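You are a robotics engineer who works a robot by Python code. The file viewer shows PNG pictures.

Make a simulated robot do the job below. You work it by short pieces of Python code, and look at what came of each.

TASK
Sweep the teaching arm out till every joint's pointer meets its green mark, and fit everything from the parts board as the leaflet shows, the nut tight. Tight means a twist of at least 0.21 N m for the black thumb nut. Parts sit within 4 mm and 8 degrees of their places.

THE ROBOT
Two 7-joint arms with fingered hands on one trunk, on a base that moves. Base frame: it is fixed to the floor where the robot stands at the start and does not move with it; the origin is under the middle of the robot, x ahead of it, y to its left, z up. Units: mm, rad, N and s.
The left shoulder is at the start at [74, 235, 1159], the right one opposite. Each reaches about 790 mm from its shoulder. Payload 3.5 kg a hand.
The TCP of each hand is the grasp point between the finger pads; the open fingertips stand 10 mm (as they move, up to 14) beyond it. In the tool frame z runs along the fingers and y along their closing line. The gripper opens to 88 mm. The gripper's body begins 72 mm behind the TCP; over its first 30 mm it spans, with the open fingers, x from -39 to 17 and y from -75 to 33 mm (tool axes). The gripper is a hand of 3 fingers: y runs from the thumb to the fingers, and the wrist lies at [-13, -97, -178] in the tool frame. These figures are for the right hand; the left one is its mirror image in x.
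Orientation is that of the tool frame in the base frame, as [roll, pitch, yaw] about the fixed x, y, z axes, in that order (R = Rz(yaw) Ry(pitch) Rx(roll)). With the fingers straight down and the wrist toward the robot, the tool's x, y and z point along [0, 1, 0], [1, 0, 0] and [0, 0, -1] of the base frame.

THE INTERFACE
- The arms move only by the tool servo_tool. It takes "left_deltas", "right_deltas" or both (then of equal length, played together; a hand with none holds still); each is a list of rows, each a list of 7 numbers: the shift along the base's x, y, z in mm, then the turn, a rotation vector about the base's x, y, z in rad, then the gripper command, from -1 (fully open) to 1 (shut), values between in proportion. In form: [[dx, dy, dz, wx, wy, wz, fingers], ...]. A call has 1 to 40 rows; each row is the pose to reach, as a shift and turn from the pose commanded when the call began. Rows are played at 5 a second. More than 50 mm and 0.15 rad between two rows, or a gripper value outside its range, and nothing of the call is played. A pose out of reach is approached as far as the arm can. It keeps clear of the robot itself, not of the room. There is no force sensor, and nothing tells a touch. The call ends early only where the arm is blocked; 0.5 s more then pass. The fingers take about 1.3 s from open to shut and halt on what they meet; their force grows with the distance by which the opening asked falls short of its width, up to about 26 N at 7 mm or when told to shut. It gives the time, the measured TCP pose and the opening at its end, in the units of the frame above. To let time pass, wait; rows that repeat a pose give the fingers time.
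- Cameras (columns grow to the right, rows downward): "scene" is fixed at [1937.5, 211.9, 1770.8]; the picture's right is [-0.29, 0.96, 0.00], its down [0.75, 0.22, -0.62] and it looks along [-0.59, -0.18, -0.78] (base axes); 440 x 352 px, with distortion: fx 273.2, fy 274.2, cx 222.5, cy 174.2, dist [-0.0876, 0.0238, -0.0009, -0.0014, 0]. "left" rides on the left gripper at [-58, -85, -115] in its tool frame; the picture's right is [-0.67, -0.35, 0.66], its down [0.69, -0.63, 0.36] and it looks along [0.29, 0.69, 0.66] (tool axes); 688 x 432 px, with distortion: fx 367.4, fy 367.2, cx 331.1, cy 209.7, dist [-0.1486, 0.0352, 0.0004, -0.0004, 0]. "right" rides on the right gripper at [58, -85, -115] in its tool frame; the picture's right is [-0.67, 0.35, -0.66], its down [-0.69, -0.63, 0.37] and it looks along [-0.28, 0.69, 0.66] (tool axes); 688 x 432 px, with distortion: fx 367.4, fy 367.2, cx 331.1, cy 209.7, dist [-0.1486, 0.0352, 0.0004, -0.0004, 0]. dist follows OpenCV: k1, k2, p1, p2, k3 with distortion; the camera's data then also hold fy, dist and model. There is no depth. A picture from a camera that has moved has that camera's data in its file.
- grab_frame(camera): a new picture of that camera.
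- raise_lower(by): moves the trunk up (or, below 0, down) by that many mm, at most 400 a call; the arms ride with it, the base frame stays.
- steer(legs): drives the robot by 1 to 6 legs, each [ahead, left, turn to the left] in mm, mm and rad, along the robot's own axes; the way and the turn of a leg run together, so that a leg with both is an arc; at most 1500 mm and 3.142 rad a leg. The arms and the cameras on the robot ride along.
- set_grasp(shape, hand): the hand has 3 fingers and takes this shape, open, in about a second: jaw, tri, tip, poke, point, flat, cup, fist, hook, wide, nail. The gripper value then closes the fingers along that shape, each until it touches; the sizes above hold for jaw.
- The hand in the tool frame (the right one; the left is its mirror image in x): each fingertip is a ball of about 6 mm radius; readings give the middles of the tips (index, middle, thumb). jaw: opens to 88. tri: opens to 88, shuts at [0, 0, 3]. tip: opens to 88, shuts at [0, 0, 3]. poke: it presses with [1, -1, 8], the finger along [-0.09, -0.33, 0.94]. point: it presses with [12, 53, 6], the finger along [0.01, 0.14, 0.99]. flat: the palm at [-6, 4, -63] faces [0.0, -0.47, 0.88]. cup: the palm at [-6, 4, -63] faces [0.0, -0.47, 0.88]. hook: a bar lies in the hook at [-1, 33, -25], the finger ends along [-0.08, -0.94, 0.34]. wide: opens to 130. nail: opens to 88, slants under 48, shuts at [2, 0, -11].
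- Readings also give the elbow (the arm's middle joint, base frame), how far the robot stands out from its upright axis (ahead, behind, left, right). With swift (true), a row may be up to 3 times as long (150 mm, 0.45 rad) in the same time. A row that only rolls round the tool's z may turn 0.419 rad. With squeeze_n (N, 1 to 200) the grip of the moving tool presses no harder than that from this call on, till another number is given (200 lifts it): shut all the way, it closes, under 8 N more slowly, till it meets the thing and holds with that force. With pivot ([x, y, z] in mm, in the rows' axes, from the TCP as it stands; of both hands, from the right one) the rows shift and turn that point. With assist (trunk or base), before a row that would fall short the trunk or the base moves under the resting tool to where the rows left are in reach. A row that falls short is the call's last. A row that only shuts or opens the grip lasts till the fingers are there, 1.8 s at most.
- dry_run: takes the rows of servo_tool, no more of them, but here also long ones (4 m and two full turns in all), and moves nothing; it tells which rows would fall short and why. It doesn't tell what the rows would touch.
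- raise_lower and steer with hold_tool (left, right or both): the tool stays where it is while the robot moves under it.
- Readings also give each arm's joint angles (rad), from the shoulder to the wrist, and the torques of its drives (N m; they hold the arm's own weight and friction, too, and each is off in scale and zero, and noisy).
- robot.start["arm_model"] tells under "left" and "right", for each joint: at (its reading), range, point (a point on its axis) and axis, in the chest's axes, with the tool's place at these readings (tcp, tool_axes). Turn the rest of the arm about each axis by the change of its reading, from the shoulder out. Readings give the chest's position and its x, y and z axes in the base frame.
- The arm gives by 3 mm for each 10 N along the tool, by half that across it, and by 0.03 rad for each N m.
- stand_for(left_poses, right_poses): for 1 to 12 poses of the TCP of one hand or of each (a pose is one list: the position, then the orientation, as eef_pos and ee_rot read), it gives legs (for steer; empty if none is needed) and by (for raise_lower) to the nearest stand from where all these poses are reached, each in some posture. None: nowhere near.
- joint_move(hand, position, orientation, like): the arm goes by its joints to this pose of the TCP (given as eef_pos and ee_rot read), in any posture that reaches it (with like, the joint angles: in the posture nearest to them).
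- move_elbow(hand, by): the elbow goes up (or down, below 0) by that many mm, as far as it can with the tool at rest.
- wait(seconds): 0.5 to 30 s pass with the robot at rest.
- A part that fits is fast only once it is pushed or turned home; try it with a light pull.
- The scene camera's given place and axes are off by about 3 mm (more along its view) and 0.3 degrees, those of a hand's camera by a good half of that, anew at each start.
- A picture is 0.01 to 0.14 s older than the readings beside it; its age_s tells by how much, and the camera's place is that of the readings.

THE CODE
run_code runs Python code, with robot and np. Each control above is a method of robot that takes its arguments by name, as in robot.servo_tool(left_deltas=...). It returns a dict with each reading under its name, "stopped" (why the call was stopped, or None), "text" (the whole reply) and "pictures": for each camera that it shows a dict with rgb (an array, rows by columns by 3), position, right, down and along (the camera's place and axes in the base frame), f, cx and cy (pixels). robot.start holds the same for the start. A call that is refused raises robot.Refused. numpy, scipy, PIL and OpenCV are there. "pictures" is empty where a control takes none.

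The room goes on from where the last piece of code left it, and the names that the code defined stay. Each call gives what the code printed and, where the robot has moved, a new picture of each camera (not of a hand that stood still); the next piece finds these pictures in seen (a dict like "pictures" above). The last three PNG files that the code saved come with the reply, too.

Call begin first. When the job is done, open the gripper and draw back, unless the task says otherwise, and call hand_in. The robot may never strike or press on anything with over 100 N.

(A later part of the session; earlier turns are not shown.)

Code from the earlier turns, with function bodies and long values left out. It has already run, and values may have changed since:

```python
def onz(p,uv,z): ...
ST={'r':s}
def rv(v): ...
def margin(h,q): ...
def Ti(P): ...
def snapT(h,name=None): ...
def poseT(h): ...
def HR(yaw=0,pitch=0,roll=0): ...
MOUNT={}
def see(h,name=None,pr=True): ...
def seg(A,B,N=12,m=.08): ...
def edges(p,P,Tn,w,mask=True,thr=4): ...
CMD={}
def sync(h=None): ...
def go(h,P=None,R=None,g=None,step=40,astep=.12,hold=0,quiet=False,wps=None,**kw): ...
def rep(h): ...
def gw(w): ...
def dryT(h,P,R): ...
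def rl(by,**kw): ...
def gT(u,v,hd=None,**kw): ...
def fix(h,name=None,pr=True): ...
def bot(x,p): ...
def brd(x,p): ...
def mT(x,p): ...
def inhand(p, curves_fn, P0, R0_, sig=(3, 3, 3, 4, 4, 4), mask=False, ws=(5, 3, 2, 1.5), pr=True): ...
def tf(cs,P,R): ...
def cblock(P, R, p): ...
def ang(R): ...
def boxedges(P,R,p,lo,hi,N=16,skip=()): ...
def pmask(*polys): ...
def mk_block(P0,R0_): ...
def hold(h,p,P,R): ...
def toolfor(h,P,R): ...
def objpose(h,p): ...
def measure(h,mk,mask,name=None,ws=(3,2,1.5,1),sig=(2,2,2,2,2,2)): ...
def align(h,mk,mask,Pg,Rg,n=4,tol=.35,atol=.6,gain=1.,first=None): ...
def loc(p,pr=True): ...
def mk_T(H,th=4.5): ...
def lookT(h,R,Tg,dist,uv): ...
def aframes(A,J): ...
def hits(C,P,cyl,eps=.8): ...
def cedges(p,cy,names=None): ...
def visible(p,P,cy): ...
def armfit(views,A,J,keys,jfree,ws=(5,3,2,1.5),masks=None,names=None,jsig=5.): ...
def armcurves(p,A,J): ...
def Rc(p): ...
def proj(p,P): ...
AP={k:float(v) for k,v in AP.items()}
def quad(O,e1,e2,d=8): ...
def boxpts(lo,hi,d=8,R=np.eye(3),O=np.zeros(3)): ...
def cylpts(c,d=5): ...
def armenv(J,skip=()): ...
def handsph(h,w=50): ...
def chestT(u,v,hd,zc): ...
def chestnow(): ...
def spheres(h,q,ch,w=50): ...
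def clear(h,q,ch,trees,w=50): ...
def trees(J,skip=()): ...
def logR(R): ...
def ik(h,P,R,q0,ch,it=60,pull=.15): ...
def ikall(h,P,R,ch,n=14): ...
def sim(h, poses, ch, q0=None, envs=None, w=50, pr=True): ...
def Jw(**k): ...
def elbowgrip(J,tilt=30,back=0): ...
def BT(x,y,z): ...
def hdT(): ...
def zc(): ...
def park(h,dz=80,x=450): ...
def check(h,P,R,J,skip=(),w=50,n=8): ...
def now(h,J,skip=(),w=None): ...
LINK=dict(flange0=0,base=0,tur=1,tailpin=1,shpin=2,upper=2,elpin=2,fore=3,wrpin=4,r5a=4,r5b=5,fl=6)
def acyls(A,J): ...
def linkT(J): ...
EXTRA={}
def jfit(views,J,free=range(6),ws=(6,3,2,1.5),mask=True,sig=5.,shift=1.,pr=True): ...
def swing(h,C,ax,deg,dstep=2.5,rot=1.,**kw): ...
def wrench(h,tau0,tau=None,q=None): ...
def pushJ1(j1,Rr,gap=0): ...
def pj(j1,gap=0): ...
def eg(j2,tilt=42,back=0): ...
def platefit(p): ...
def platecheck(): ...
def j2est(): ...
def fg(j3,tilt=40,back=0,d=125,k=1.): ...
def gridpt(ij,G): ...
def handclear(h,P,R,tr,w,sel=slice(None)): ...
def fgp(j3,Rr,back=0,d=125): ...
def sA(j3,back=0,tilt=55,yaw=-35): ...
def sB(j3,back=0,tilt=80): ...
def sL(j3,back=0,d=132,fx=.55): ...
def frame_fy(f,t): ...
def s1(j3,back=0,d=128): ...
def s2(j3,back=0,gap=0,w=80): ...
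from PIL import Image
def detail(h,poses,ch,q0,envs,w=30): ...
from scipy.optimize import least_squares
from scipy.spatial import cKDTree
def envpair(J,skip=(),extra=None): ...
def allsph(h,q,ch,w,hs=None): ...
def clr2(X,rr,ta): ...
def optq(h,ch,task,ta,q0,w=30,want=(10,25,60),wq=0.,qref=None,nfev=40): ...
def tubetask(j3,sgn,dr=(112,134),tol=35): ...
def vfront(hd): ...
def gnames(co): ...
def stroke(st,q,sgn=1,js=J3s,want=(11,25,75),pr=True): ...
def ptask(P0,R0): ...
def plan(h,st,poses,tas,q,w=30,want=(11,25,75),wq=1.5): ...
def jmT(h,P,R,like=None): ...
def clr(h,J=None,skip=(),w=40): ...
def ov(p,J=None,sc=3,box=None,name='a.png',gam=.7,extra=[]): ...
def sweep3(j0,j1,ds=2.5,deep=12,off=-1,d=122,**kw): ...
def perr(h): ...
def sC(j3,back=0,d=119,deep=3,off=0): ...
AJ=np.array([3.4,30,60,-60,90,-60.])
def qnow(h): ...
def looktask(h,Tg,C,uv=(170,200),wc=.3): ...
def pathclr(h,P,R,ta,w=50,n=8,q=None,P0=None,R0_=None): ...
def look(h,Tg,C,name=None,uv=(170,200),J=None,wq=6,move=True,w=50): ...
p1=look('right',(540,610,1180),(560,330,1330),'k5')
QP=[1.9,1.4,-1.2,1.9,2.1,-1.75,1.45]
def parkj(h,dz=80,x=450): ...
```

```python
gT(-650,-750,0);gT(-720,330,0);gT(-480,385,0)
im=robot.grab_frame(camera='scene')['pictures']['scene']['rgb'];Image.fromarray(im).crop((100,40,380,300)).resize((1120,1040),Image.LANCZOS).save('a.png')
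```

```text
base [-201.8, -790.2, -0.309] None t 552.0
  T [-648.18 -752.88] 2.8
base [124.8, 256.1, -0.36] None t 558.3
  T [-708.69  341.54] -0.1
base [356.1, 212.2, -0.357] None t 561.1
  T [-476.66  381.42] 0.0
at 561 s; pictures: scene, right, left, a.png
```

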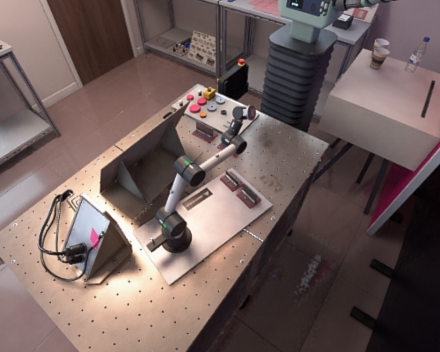

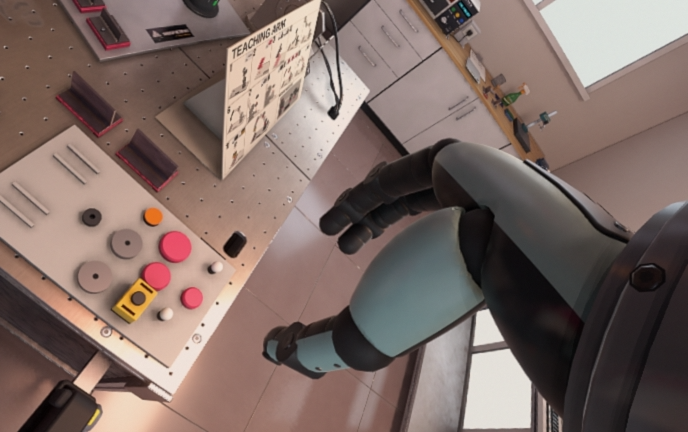

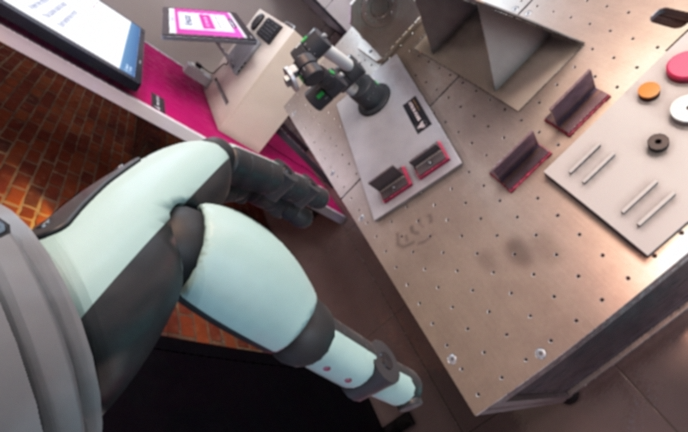

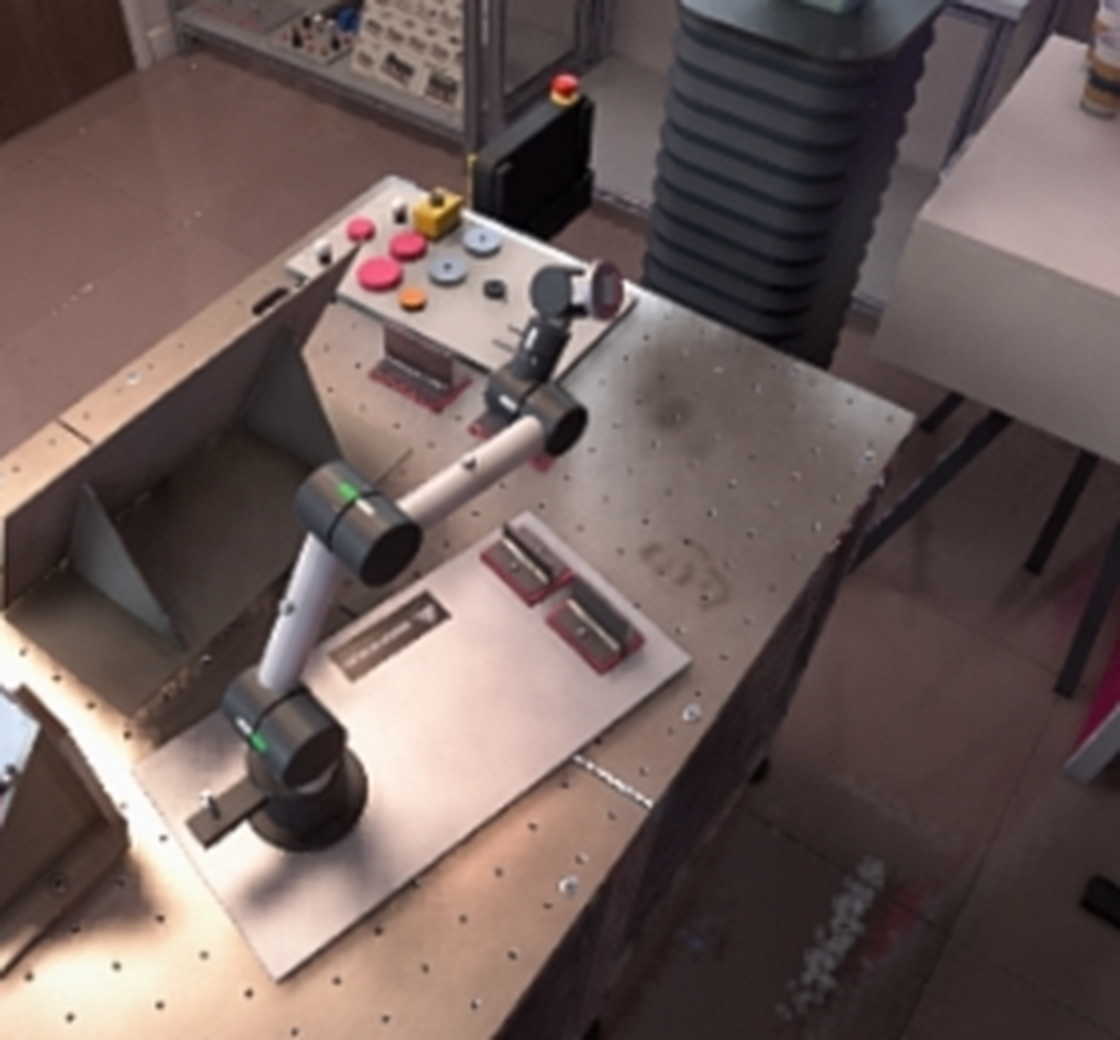

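```python
gT(-275,390,0)
rl(1280-zc());sync()
def goc(h,P=None,R=None,tol=12,**kw):
    r=go(h,P,R,**kw);e=np.linalg.norm(poseT(h)[0]-CMD[h][0])
    if e>tol or r['stopped']: sync(h);raise RuntimeError('move fell short by %.0f'%e)
    return r
F=aframes(AP,AJ);print(F['W'],F['W6'])
p1=look('left',F['W6']-[0,0,30],(270,640,1360),'m0')
if p1: ov(p1,box=(330,40,688,400),sc=3)
```

```text
base [548.3, 149.5, -0.357] None t 565.4
  T [-274.68  390.  ] 0.0
chest [-291.58  390.95 1278.1 ] 1.8 [-353.0, 101.0] [518.0, 265.0, 529.0, 530.0] None [ 182.19  633.2  1360.9 ] [ 178.11  151.25 1360.8 ]
[ 503.73  606.77 1182.86] [ 456.54  595.57 1259.84]
look [ 382.  673. 1261.] t1.3 (306, 408) (44, 97) path [  0.   305.86 405.59  44.2   97.03   0.67]
l t 569.6 [ 383.79  673.35 1258.3 ] err [ 1.71  0.66 -2.31] [ 0.1 -0.1 -0. ] w 81.2 q [ 1.38  1.22 -1.06  1.48  1.4  -0.97  1.5 ]
loc n 0 0 tcp [ 383.48  672.91 1258.99] d [0. 0. 0.] [0. 0. 0.]
at 570 s; pictures: scene, right, left, a.png
```

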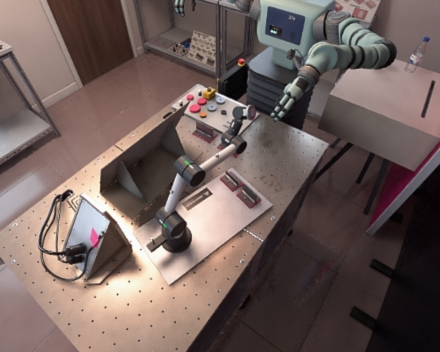

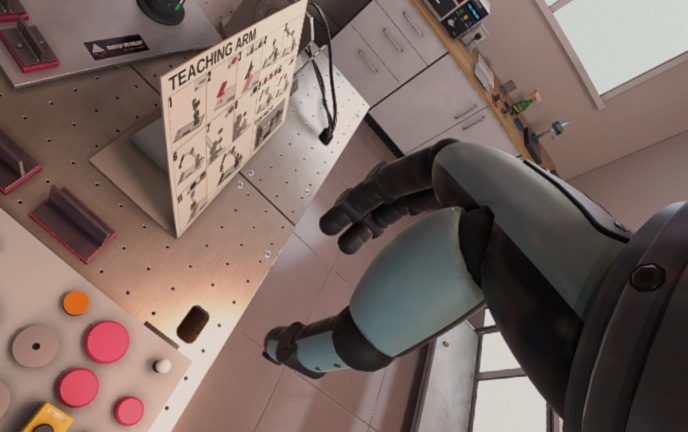

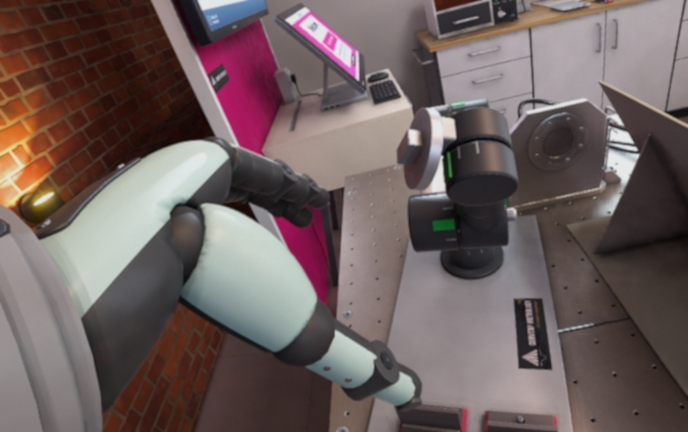

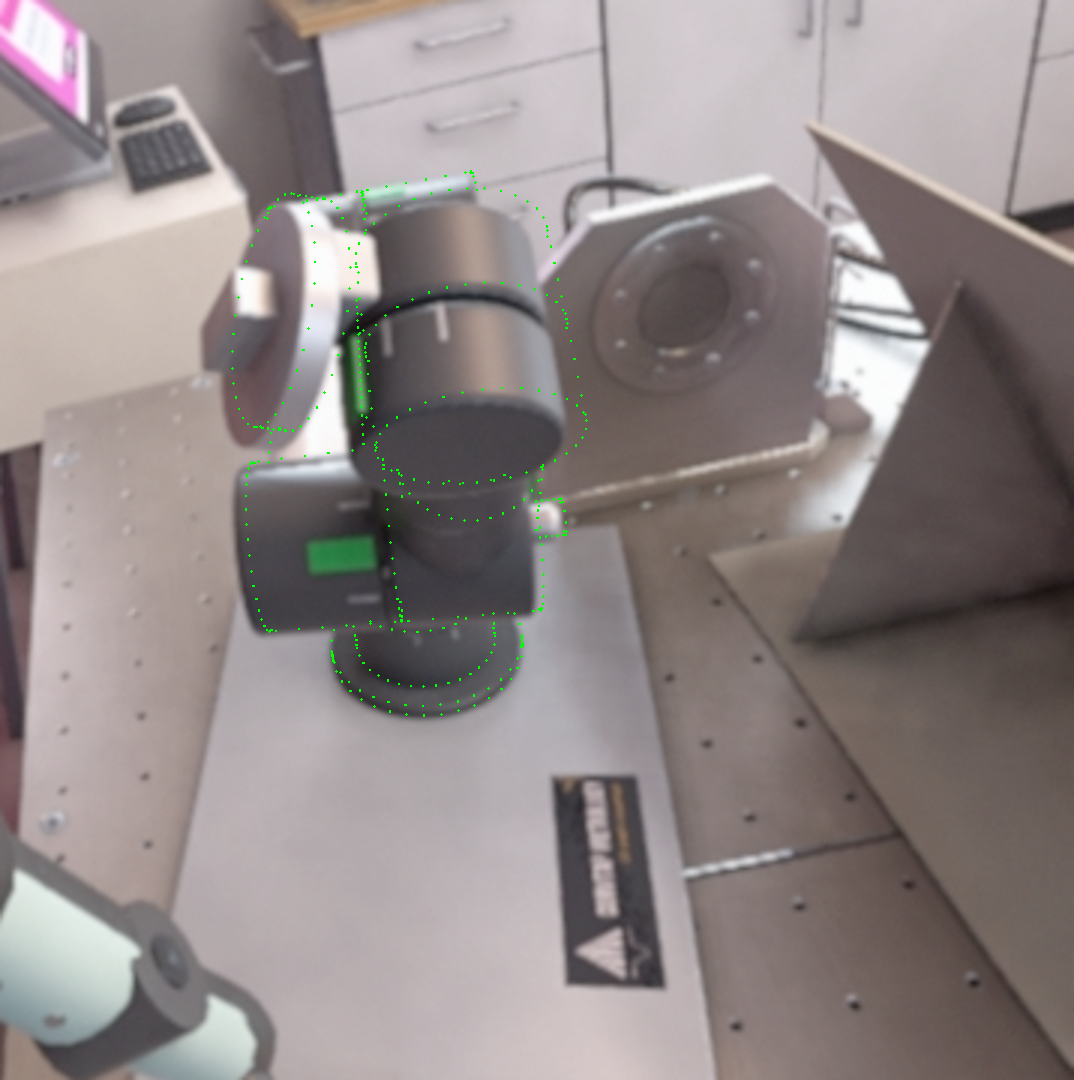

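```python
p2=look('right',F['W6']+[20,0,-35],(310,430,1340),'m1')
if p2:
    J=jfit([p1,p2],AJ,shift=1.5,ws=(10,6,3,2,1.5));ov(p2,J,box=(0,20,360,400),sc=3)
```

```text
look [ 406.  474. 1232.] t1.6 (117, 153) (100, 154) path [  0.   115.4  153.1   99.74 153.52   0.68]
r t 574.8 [ 408.3   477.32 1228.8 ] err [ 2.28  2.89 -3.6 ] [-0.1 -0.  -0.2] w 50.0 q [ 1.52  0.41 -1.08  0.95  1.35 -0.7   1.65]
loc n 3 0 tcp [ 409.09  475.66 1230.27] d [-0.6  -0.97 -0.31] [-0.1   0.08 -0.02]
J [  3.05  29.34  60.29 -59.1   91.95 -57.92] shift [ 0.61  1.32 -2.28] n 866 in 0.54
at 575 s; pictures: scene, right, a.png
```

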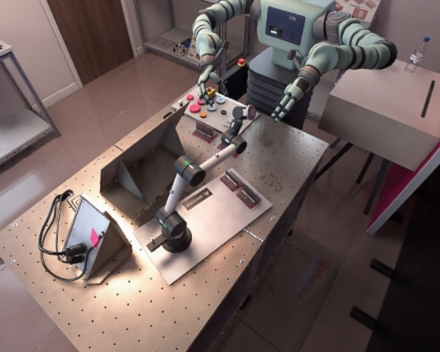

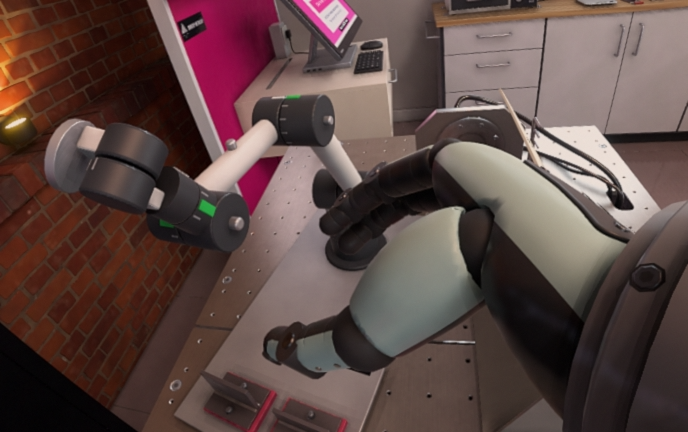

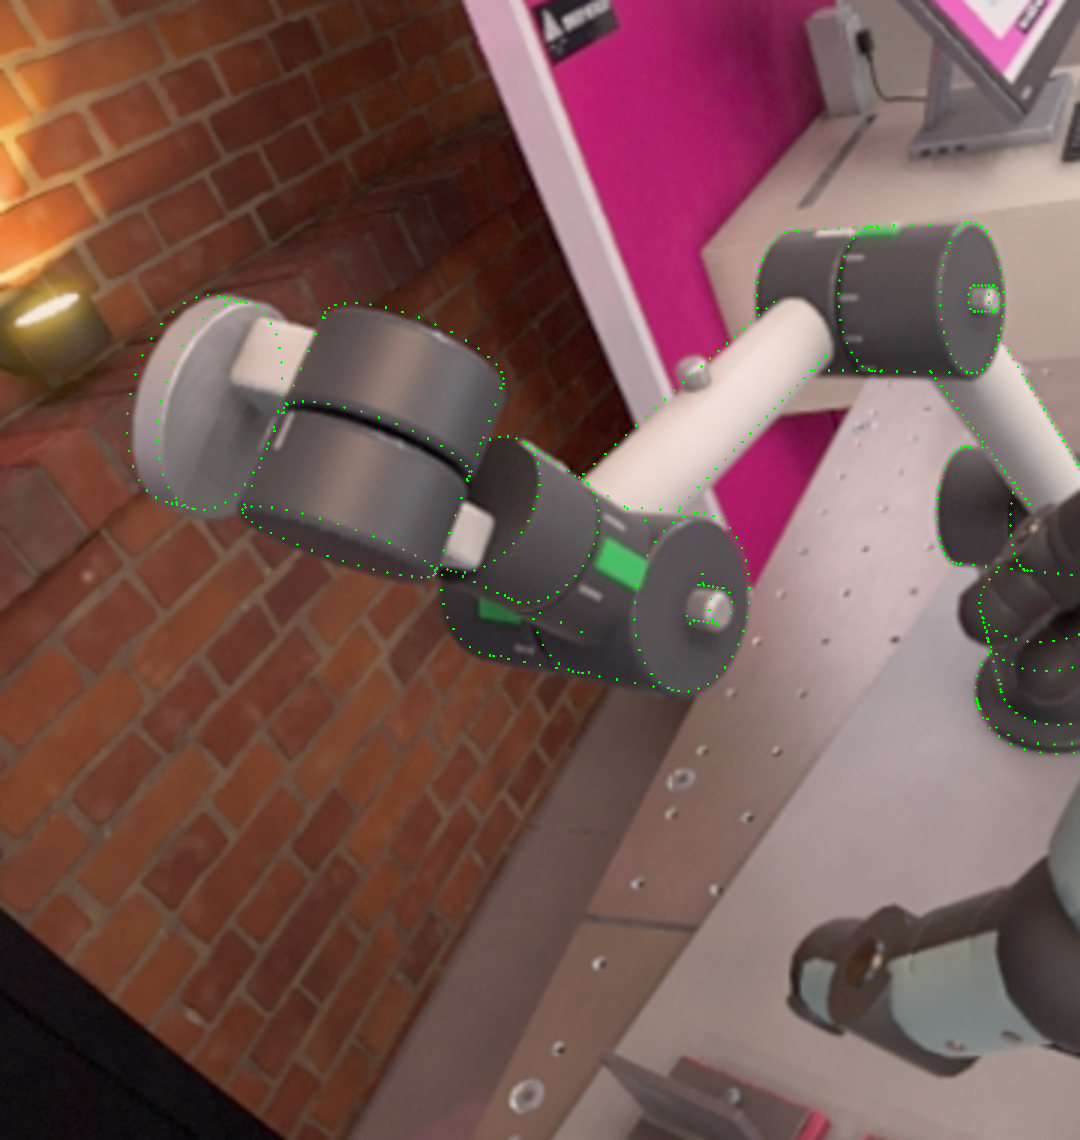

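```python
AJ=np.array([3.05,29.4,60.3,-59.1,91,-59]);SH=np.array([.3,.6,-1.5])
def JJ(**k):
    J=np.array(AJ,float)
    for a_,v in k.items(): J[int(a_[1])-1]=v
    return J
def g6(J,tilt=0,sgn=-1,back=0,deep=3):
    # grip J6 housing on its end faces; sgn -1: tool y = -J6 axis (thumb on the fixed half); tilt about J4 axis toward horizontal
    F=aframes(AP,J);z=-F['R5'][:,2];y=sgn*F['R5'][:,1];R=rv(-F['R1'][:,1]*np.radians(tilt))@np.stack([np.cross(y,z),y,z],1)
    return F['W6']+SH+R[:,2]*(deep-back),R
Js=[JJ(j4=j) for j in(-59,-45,-30,-15,0)]+[JJ(j4=0,j5=j) for j in(60,30,0)]+[JJ(j4=j,j5=0) for j in(30,60)]
tl=[15,11,7,3,0,0,0,0,-25,-55]
poses=[g6(J,t) for J,t in zip(Js,tl)];tas=[cKDTree(armenv(J,('w6+','w6-'))) for J in Js]
print([R[:,2].round(2) for P,R in poses]);print([R[:,1].round(2) for P,R in poses])
oo=plan('left',None,poses,tas,qnow('left'),w=41,want=(5,20,60),wq=3)
```

```text
[array([ 0.7 , -0.13, -0.7 ]), array([ 0.81, -0.15, -0.56]), array([ 0.9 , -0.17, -0.4 ]), array([ 0.96, -0.18, -0.21]), array([ 0.98, -0.18, -0.01]), array([ 0.98, -0.18, -0.01]), array([ 0.98, -0.18, -0.01]), array([ 0.98, -0.18, -0.01]), array([ 0.98, -0.18,  0.08]), array([ 0.98, -0.18,  0.08])]
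[array([ 0.69, -0.11,  0.72]), array([ 0.56, -0.09,  0.83]), array([ 0.39, -0.06,  0.92]), array([ 0.21, -0.02,  0.98]), array([0.01, 0.02, 1.  ]), array([-0.09, -0.49,  0.87]), array([-0.16, -0.85,  0.5 ]), array([-0.18, -0.98,  0.  ]), array([-0.18, -0.98, -0.  ]), array([-0.18, -0.98,  0.  ])]
0 [ 460.  598. 1258.] t0.2 env (257, 323) arm (2, 13) [ 1.43  0.97 -1.23  1.33  0.49 -0.58  1.47]
1 [ 443.  601. 1245.] t0.2 env (250, 301) arm (3, 13) [ 1.28  1.   -1.16  1.46 -0.02 -0.63  1.88]
2 [ 430.  603. 1227.] t0.2 env (237, 252) arm (4, 13) [ 1.08  0.95 -1.03  1.5  -0.5  -0.71  2.19]
3 [ 421.  605. 1206.] t0.2 env (189, 203) arm (5, 13) [ 0.99  0.88 -1.04  1.43 -0.91 -0.87  2.58]
4 [ 418.  605. 1184.] t1.0 env (141, 146) arm (6, 14) [ 0.81  0.66 -0.77  1.22 -1.5  -0.91  2.88]
5 [ 418.  605. 1184.] t0.2 env (156, 165) arm (6, 14) [ 0.93  0.83 -1.    1.18 -1.75 -0.86  2.83]
6 [ 418.  605. 1184.] t0.2 env (178, 205) arm (7, 14) [ 1.09  0.96 -1.22  1.2  -2.   -0.74  2.72]
7 [ 418.  605. 1184.] t0.2 env (210, 255) arm (8, 15) [ 1.3   1.06 -1.46  1.26 -2.27 -0.55  2.6 ]
8 [ 429.  603. 1139.] t0.5 env (158, 195) arm (0, 6) [ 1.2   0.93 -1.44  1.09 -2.18 -0.71  2.47]
9 [ 461.  597. 1107.] t0.5 env (114, 163) arm (-4, 11) [ 1.22  0.72 -1.53  0.72 -2.15 -0.9   2.63]
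at 575 s; pictures: none, as the robot has not moved
```

```python
p2=look('right',F['W']+[-40,0,0],(320,370,1340),'m1')
ta=cKDTree(armenv(AJ));P,R=g6(AJ,15,back=90)
Pm=CMD['left'][0]+[-50,10,50]
print(pathclr('left',Pm,CMD['left'][1],ta,w=85)[0]);goc('left',Pm,g=gw(60))
pc,_=pathclr('left',P,R,ta,w=60);print(pc,dryT('left',P,R))
if pc[1:5].min()>20 and pc[0]<3:
    goc('left',P,R);p=see('left','m2');p2=see('right','m3');ov(p,box=(200,60,600,420),sc=2.5)
```

```text
look [ 376.  443. 1214.] t0.2 (73, 145) (141, 195) path [  0.    72.63 145.01 106.18 160.05   0.85]
r t 578.0 [ 377.37  444.4  1212.7 ] err [ 1.14  1.47 -1.66] [-0.   0.1  0.3] w 50.0 q [ 1.41  0.51 -0.96  1.06  1.72 -0.85  1.62]
loc n 8 0 tcp [ 377.44  443.29 1211.93] d [-0.44 -0.73 -0.39] [-0.07  0.04 -0.02]
[  0.   314.67 409.14  47.73 102.99   0.84]
l t 580.0 [ 330.98  683.82 1312.1 ] err [-1.1   1.13  1.49] [ 0.1 -0.2  0.1] w 60.1 q [ 1.43  1.39 -1.01  1.67  1.52 -1.09  1.57]
[  0.   309.9  384.57  46.63 100.87   0.83] every row is in reach
l t 582.5 [ 398.44  608.47 1320.3 ] err [ 1.56 -0.87 -0.32] [-0.   0.1 -0.3] w 60.1 q [ 1.37  1.14 -1.02  1.62  0.74 -0.79  1.32]
loc n 0 0 tcp [ 398.1   609.72 1319.31] d [0. 0. 0.] [0. 0. 0.]
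loc n 8 0 tcp [ 377.9   443.57 1211.8 ] d [-0.36 -0.71 -0.61] [-0.08  0.04 -0.01]
at 582 s; pictures: scene, right, left, a.png
```

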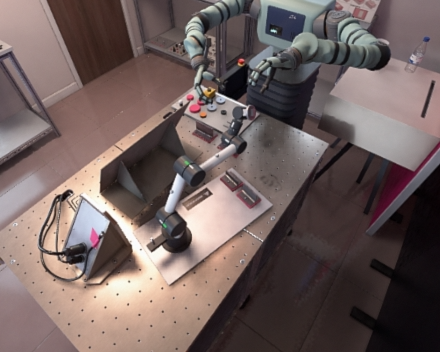

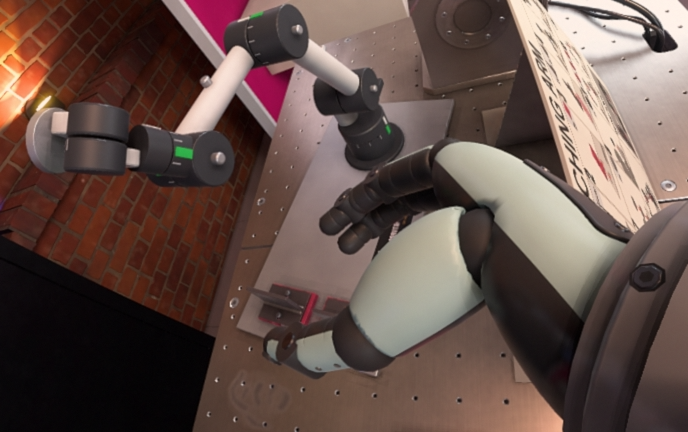

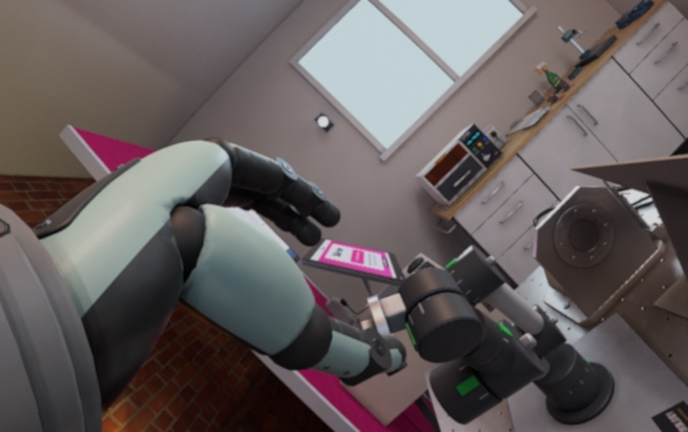

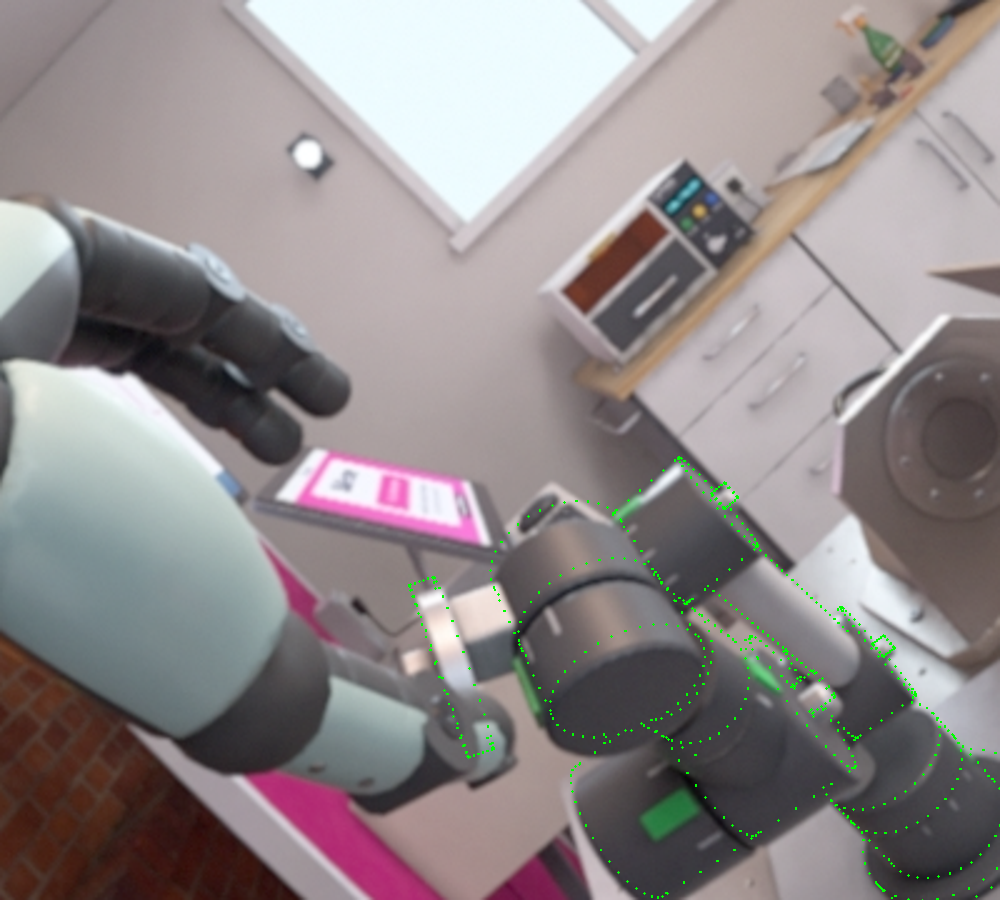

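```python
def cfit(views,J,keys,ws=(8,5,3,2,1.5),free=(),sig=4.,pr=True,mask=True):
    # fit a 3D shift (and some joints) using only the named cylinders
    J=np.array(J,float);free=list(free);x=np.r_[J[free],np.zeros(3)];x0=x.copy();sg=np.r_[np.full(len(free),6.),[sig]*3]
    for w in ws:
        Jc=J.copy();Jc[free]=x[:-3];cy=acyls(AP,Jc);L0=linkT(Jc);D=[]
        for p in views:
            Ps=[];Ts=[];Ls=[]
            for k in keys:
                P,Tn=cedges(p,cy,[k]);Ps.append(P);Ts.append(Tn);Ls+=[LINK[k]]*len(P)
            P,Tn,Ls=np.vstack(Ps),np.vstack(Ts),np.array(Ls);v=visible(p,P,dict(cy,**EXTRA));P,Tn,Ls=P[v],Tn[v],Ls[v]
            t,nn,ok=edges(p,P+x[-3:],Tn,w,mask,3);P,Ls=P[ok],Ls[ok];Pl=np.zeros_like(P)
            for l in range(7): Pl[Ls==l]=(P[Ls==l]-L0[l][0])@L0[l][1]
            D.append((p,Pl,Ls,t[ok],nn[ok]))
        def f(x):
            Jc=J.copy();Jc[free]=x[:-3];L=linkT(Jc);Rs=np.array([l[1] for l in L]);Os=np.array([l[0] for l in L])
            return np.concatenate([((proj(p,np.einsum('nij,nj->ni',Rs[Ls],Pl)+Os[Ls]+x[-3:])-t)*nn).sum(1)/.4 for p,Pl,Ls,t,nn in D])
        def ff(x):
            r=f(x);s_=max(w/3,.4)/.4;return np.r_[np.sign(r)*s_*np.sqrt(np.log1p((r/s_)**2)),(x-x0)/sg]
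        x=least_squares(ff,x,x_scale=sg,max_nfev=20).x
    e=f(x)*.4;J[free]=x[:-3]
    if pr: print('J',J,'shift',x[-3:],'n',len(e),'in %.2f'%(np.abs(e)<.7).mean())
    return J,x[-3:]
WR=['wr+','wr-','wrpin','r5a','r5b','w6+','w6-','fl']
cfit([p],AJ,['w6+','w6-','fl']);cfit([p2],AJ,['w6+','w6-','fl']);J,s_=cfit([p,p2],AJ,['w6+','w6-','fl'])
SH=s_.copy()
P,R=g6(AJ,15,back=30);goc('left',P,R,step=20);sync('left');goc('left',*g6(AJ,15),step=12)
go('left',g=1,squeeze_n=26);print(ST['r']['left_fingertips']);tau0=np.array(ST['r']['left_joint torques'])
p2=see('right','m3')
```

```text
J [  3.05  29.4   60.3  -59.1   91.   -59.  ] shift [ 3.78  1.76 -4.34] n 112 in 0.61
J [  3.05  29.4   60.3  -59.1   91.   -59.  ] shift [ 0.26 -0.02 -2.26] n 141 in 0.66
J [  3.05  29.4   60.3  -59.1   91.   -59.  ] shift [ 0.98  1.3  -3.07] n 247 in 0.57
l t 583.8 [ 441.32  602.3  1278.2 ] err [1.62 0.16 1.13] [-0.   0.1 -0.3] w 60.1 q [ 1.33  0.99 -1.03  1.42  0.61 -0.66  1.28]
l t 584.7 [ 460.3   596.37 1254.1 ] err [-0.47 -1.82 -1.98] [-0.1  0.2  0.1] w 60.1 q [ 1.32  0.92 -1.05  1.31  0.53 -0.61  1.3 ]
l t 586.4 [ 460.27  596.14 1254.  ] err [-0.49 -2.04 -2.08] [-0.   0.4  0.2] w 34.3 q [ 1.33  0.92 -1.06  1.31  0.55 -0.61  1.29]
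[[-4.3, 23.5, 2.7], [9.1, 24.7, 2.4], [0.0, -25.4, 1.7]]
loc n 8 0 tcp [ 377.84  443.4  1212.  ] d [-0.4  -0.7  -0.54] [-0.08  0.05 -0.03]
at 586 s; pictures: scene, left
```

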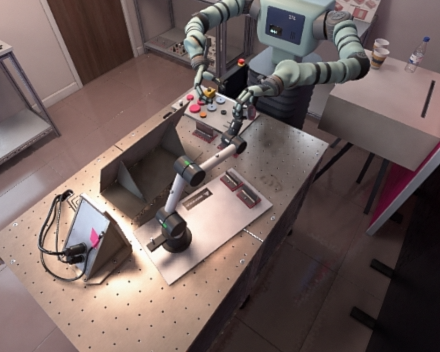

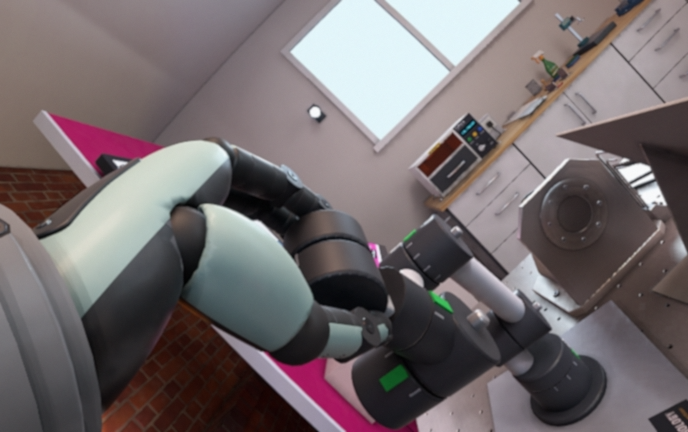

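```python
def tl4(j): return float(np.interp(j,[-60,0],[15,0]))
def sweep4(j0,j1,ds=3,**kw):
    n=int(np.ceil(abs(j1-j0)/ds));return go('left',wps=[(*g6(JJ(j4=j),tl4(j)),None) for j in np.linspace(j0,j1,n+1)[1:]],**kw)
sweep4(-59,-50);print(ST['r']['left_fingertips'],wrench('left',tau0),perr('left'))
p2=see('right','m3');J=jfit([p2],JJ(j4=-54),free=[0,1,2,3],shift=1.,ws=(8,4,2,1.5))
sweep4(-50,-27);print(ST['r']['left_fingertips'],wrench('left',tau0),perr('left'))
p2=see('right','m3');J=jfit([p2],JJ(j4=-30),free=[0,1,2,3],shift=1.,ws=(8,4,2,1.5));ov(p2,J,box=(0,0,400,300),sc=3)
```

```text
l t 587.6 [ 449.3  597.8 1247.6] err [-0.36 -2.46 -0.62] [-0.1 -0.  -0.1] w 32.6 q [ 1.16  0.9  -0.89  1.41  0.24 -0.6   1.42]
[[-4.3, 23.5, 2.7], [9.1, 24.7, 2.4], [0.0, -25.4, 1.7]] (array([-6.88,  2.16, -0.53]), array([-8.87,  1.15, -3.75, -0.86, -2.05,  0.97])) [ 0.1  -2.49 -0.62]
loc n 8 0 tcp [ 377.88  443.52 1212.4 ] d [-0.36 -0.97 -1.54] [-0.1   0.04 -0.05]
J [  3.4   30.24  58.88 -52.59  91.   -59.  ] shift [-0.14  0.5  -0.62] n 620 in 0.68
l t 589.6 [ 427.91  602.19 1220.6 ] err [-0.35 -2.09 -0.78] [-0.1 -0.2  0.1] w 32.3 q [ 0.79  0.66 -0.47  1.46 -0.62 -0.41  1.66]
[[-4.3, 23.5, 2.7], [9.1, 24.7, 2.4], [0.0, -24.0, 2.6]] (array([-24.39,   2.6 ,  -3.89]), array([-27.71,   0.4 ,  -2.17,  -0.1 ,   1.02,   1.46])) [ 0.04 -2.12 -0.78]
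loc n 8 0 tcp [ 377.89  443.59 1212.56] d [-0.41 -0.92 -1.25] [-0.1   0.05 -0.07]
J [  3.18  30.46  59.13 -29.61  91.   -59.  ] shift [ 0.27  0.56 -0.8 ] n 703 in 0.65
at 590 s; pictures: scene, left, a.png
```

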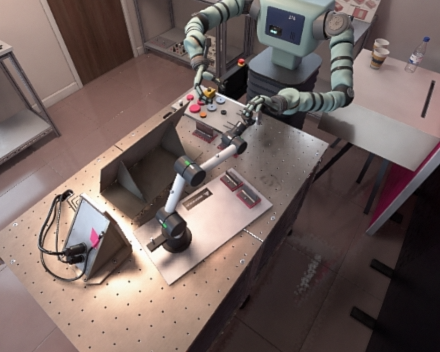

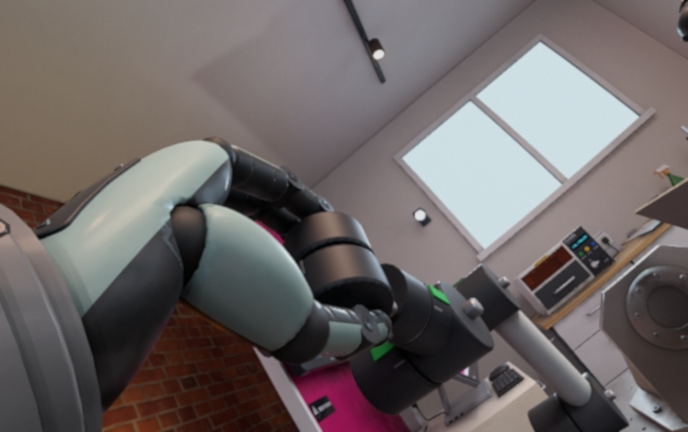

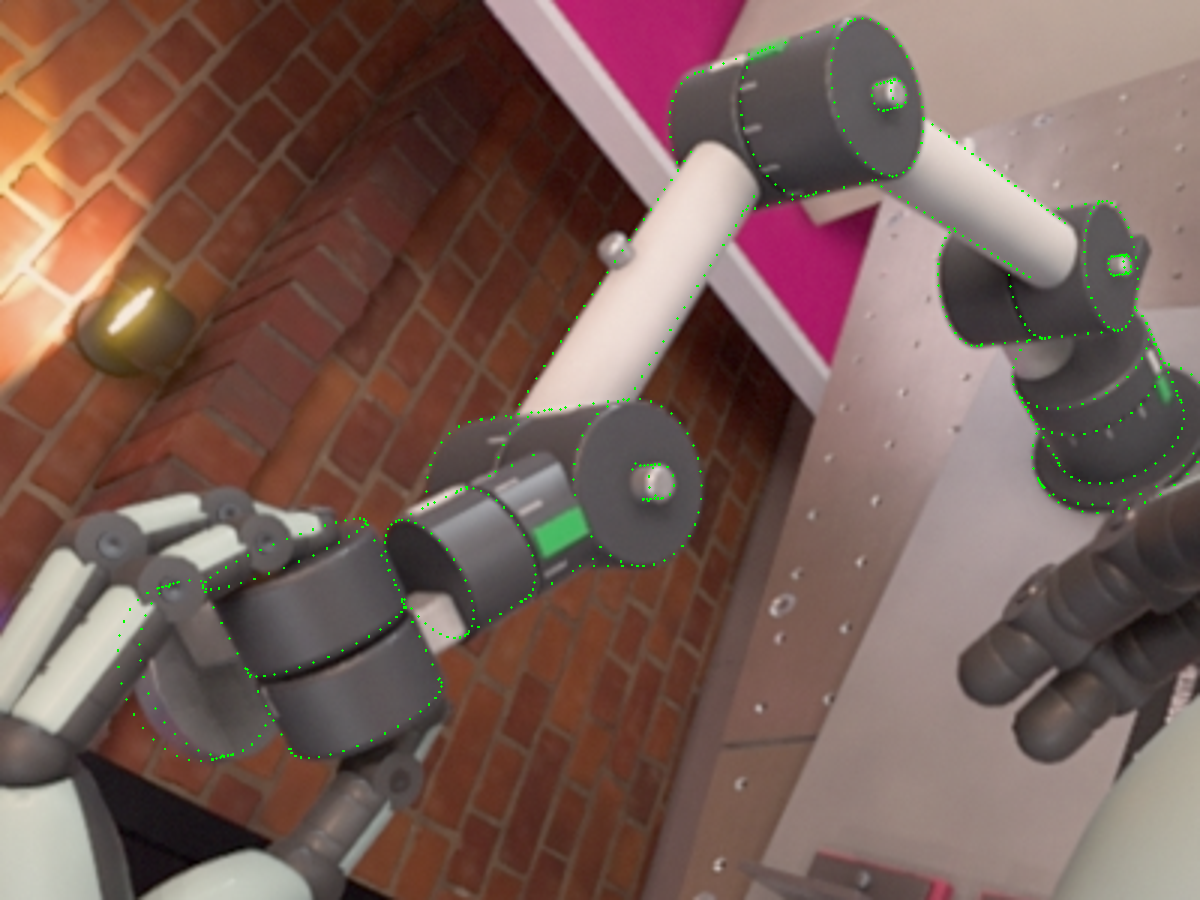

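```python
def sweepJ(Ja,Jb,ta_,tb,ds=4,**kw):
    n=int(np.ceil(max(np.abs(np.array(Jb)-Ja).max(),abs(tb-ta_))/ds));return go('left',wps=[(*g6(Ja+(Jb-Ja)*t,ta_+(tb-ta_)*t),None) for t in np.linspace(0,1,n+1)[1:]],**kw)
sweepJ(JJ(j4=-27),JJ(j4=-29.5),tl4(-27),0);AJ[3]=-29.5
sweepJ(JJ(),JJ(j5=58),0,0);print(ST['r']['left_fingertips'],wrench('left',tau0),perr('left'),Ti(ST['r']['left_elbow']))
p2=see('right','m3');J=jfit([p2],JJ(j5=64),free=[0,1,2,3,4,5],shift=1.,ws=(8,4,2,1.5));ov(p2,J,box=(0,0,400,300),sc=3)
```

```text
l t 590.5 [ 427.57  605.38 1224.4 ] err [-2.31  1.4   0.05] [-0.4 -0.9  0.2] w 31.1 q [ 0.91  0.82 -0.67  1.5  -0.18 -0.56  1.55]
l t 592.8 [ 429.12  603.5  1223.  ] err [-0.75 -0.48 -1.35] [-0.6 -0.3 -0.1] w 30.9 q [ 1.08  0.99 -0.91  1.37 -0.34 -0.04  1.26]
[[-5.4, 22.6, 2.0], [8.6, 23.0, 3.3], [-0.5, -26.8, 3.3]] (array([-5.18,  3.5 ,  1.59]), array([-8.31,  1.71,  2.06,  0.17,  0.13,  1.25])) [-0.65 -0.61 -1.35] [ -10.06  823.85 1238.4 ]
loc n 8 0 tcp [ 377.57  444.11 1212.66] d [-1.06 -0.29 -0.44] [-0.04  0.09 -0.03]
J [  3.3   30.5   59.07 -30.45  65.55 -63.  ] shift [-0.08  0.17 -0.77] n 704 in 0.66
at 593 s; pictures: scene, left, a.png
```

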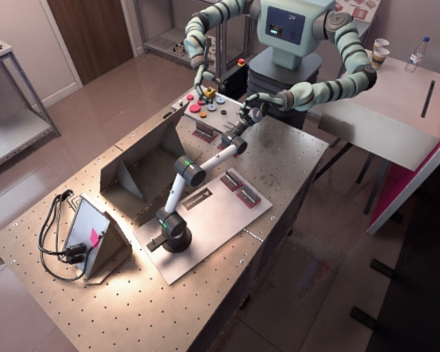

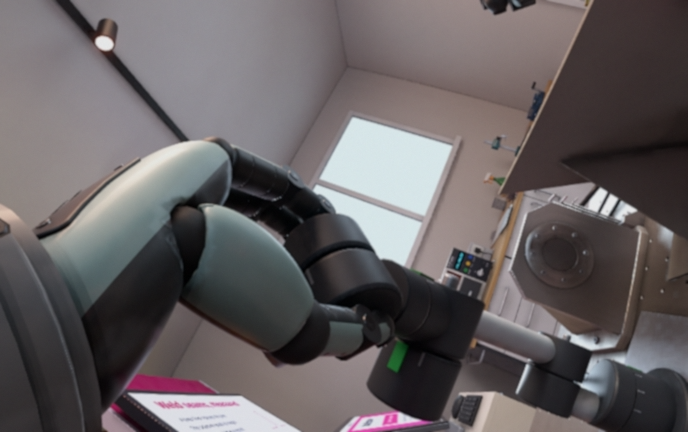

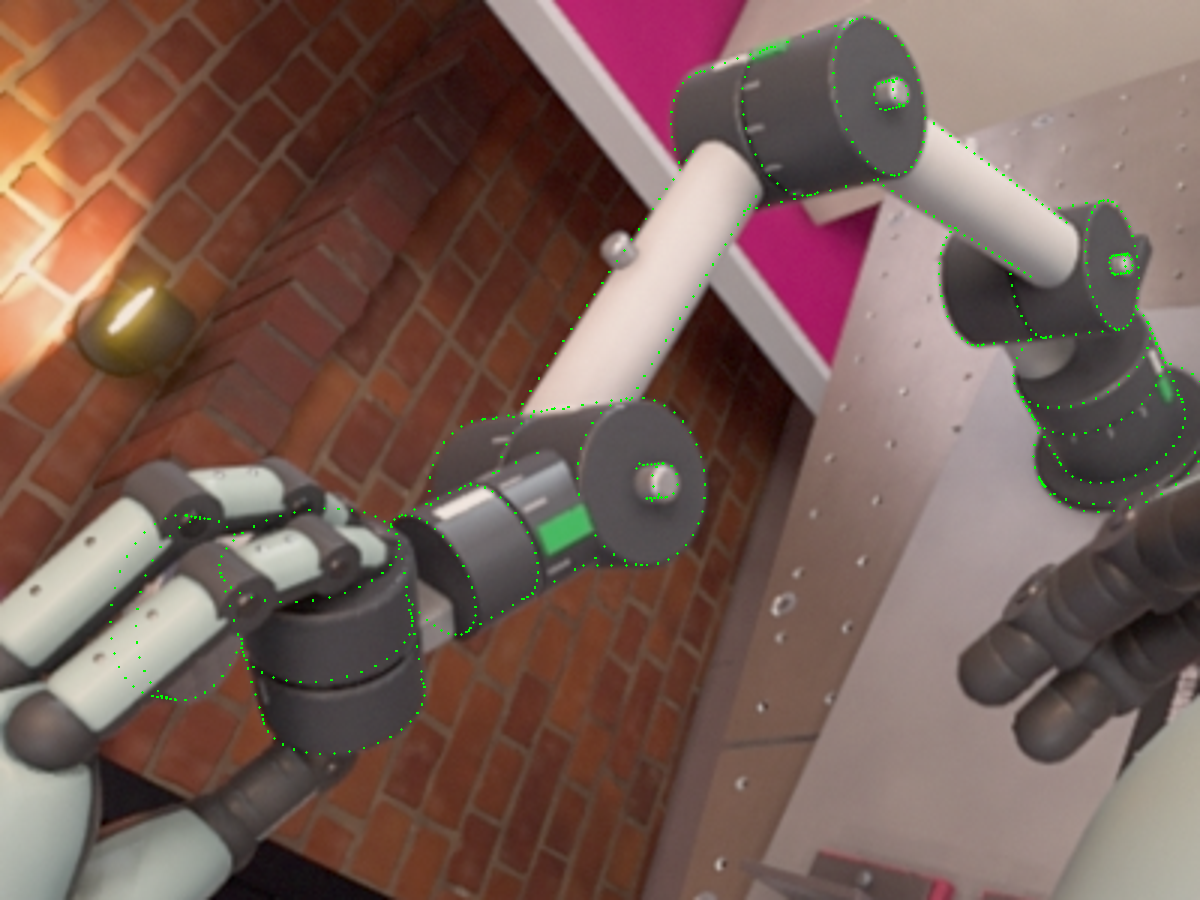

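```python
ps=snapT('scene')
for uv in[(367,233),(372,224)]: print(onz(ps,uv,0))
for X in[(100,1000,0),(100,1000,1200),(100,1200,0),(100,1200,1200),(-10,824,1238)]: print(X,proj(ps,np.array(X,float)))
```

```text
[-312.85 1251.88    0.  ]
[-407.65 1257.9     0.  ]
(100, 1000, 0) [310.94 257.93]
(100, 1000, 1200) [402.39 119.5 ]
(100, 1200, 0) [338.13 275.14]
(100, 1200, 1200) [465.87 146.24]
(-10, 824, 1238) [366.19  75.97]
at 593 s; pictures: none, as the robot has not moved
```

```python
sweepJ(JJ(j5=58),JJ(j5=-5),0,0);print(ST['r']['left_fingertips'],wrench('left',tau0),perr('left'),Ti(ST['r']['left_elbow']))
p2=see('right','m3');J=jfit([p2],JJ(j5=2),free=[0,1,2,3,4,5],shift=1.,ws=(8,4,2,1.5));ov(p2,J,box=(0,0,400,300),sc=3)
```

```text
l t 596.2 [ 427.37  604.77 1222.3 ] err [-2.51  0.79 -2.05] [-0.8  0.  -0.2] w 30.9 q [ 1.46  0.96 -1.26  0.99 -0.9   0.88  0.65]
[[-5.6, 23.1, 2.9], [8.6, 23.0, 3.3], [0.3, -25.4, 3.1]] (array([ 5.28, -0.23,  2.48]), array([ 5.66, -0.19,  2.66,  0.08,  0.12, -0.06])) [-2.61  0.31 -2.05] [  20.61  788.66 1320.7 ]
loc n 8 0 tcp [ 377.77  444.56 1212.19] d [-0.97 -0.28 -0.78] [-0.03  0.1  -0.04]
J [  3.49  30.56  58.79 -30.87   1.97 -60.14] shift [-0.63 -0.05 -0.63] n 690 in 0.67
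at 596 s; pictures: scene, left, a.png
```

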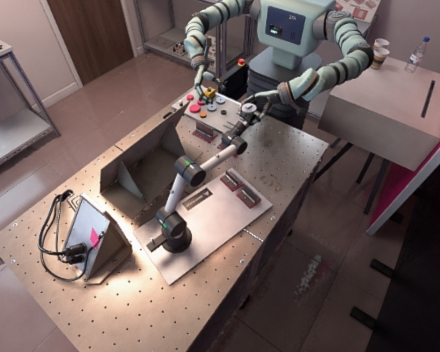

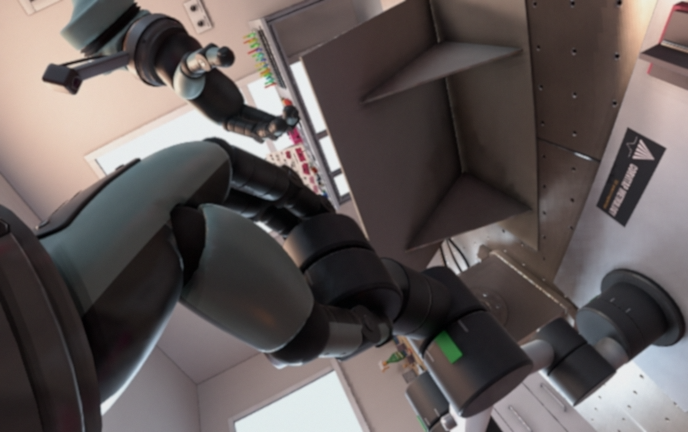

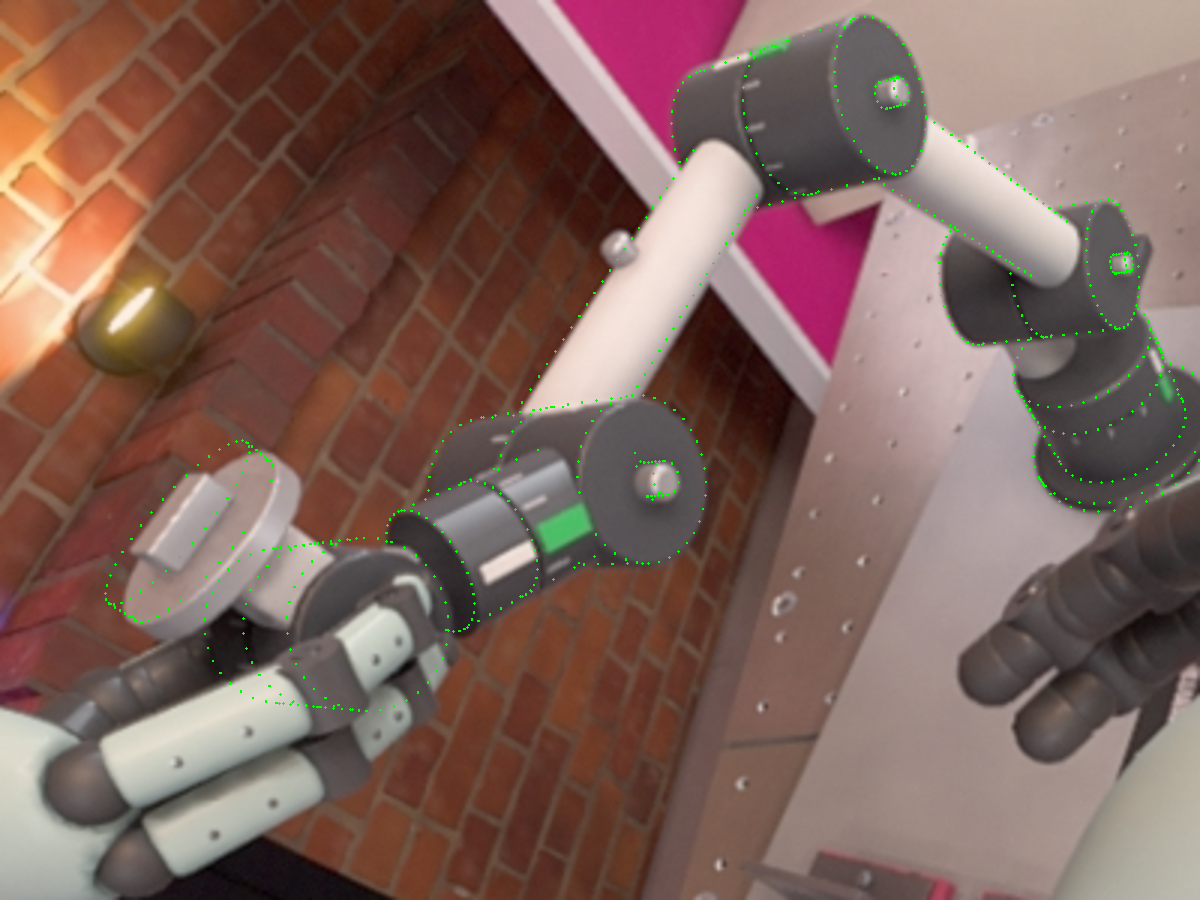

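```python
sweepJ(JJ(j5=-5),JJ(j5=1),0,0)
p2=see('right','m3')
for j5 in(-5,0): J=jfit([p2],JJ(j5=j5),free=[0,1,2,3,4,5],shift=1.,ws=(8,4,2,1.5))
def marks(J):
    # pointer / green centre lines from the model
    F=aframes(AP,J);o=[]
    o.append(seg(F['W5']+F['R4'][:,2]*20-F['R4'][:,1]*16.5,F['W5']+F['R4'][:,2]*41-F['R4'][:,1]*16.5))
    o.append(seg(F['W5']+F['R4'][:,2]*41-F['R5'][:,1]*16.5,F['W5']+F['R4'][:,2]*60-F['R5'][:,1]*16.5))
    return o
ov(p2,J,box=(20,110,260,260),sc=5,extra=marks(J))
```

```text
l t 596.9 [ 427.73  604.37 1221.6 ] err [-2.14  0.39 -2.75] [-0.7  0.  -0.3] w 30.8 q [ 1.42  0.98 -1.23  1.03 -0.85  0.8   0.73]
loc n 8 0 tcp [ 377.58  444.56 1211.48] d [-0.36 -0.37 -0.5 ] [-0.03  0.05 -0.03]
J [  3.19  30.39  59.3  -31.04  -8.6  -59.31] shift [ 0.72  0.82 -1.86] n 685 in 0.61
J [  3.68  30.61  58.79 -30.68   2.28 -60.41] shift [-1.05  0.06 -0.41] n 690 in 0.66
at 597 s; pictures: scene, left, a.png
```

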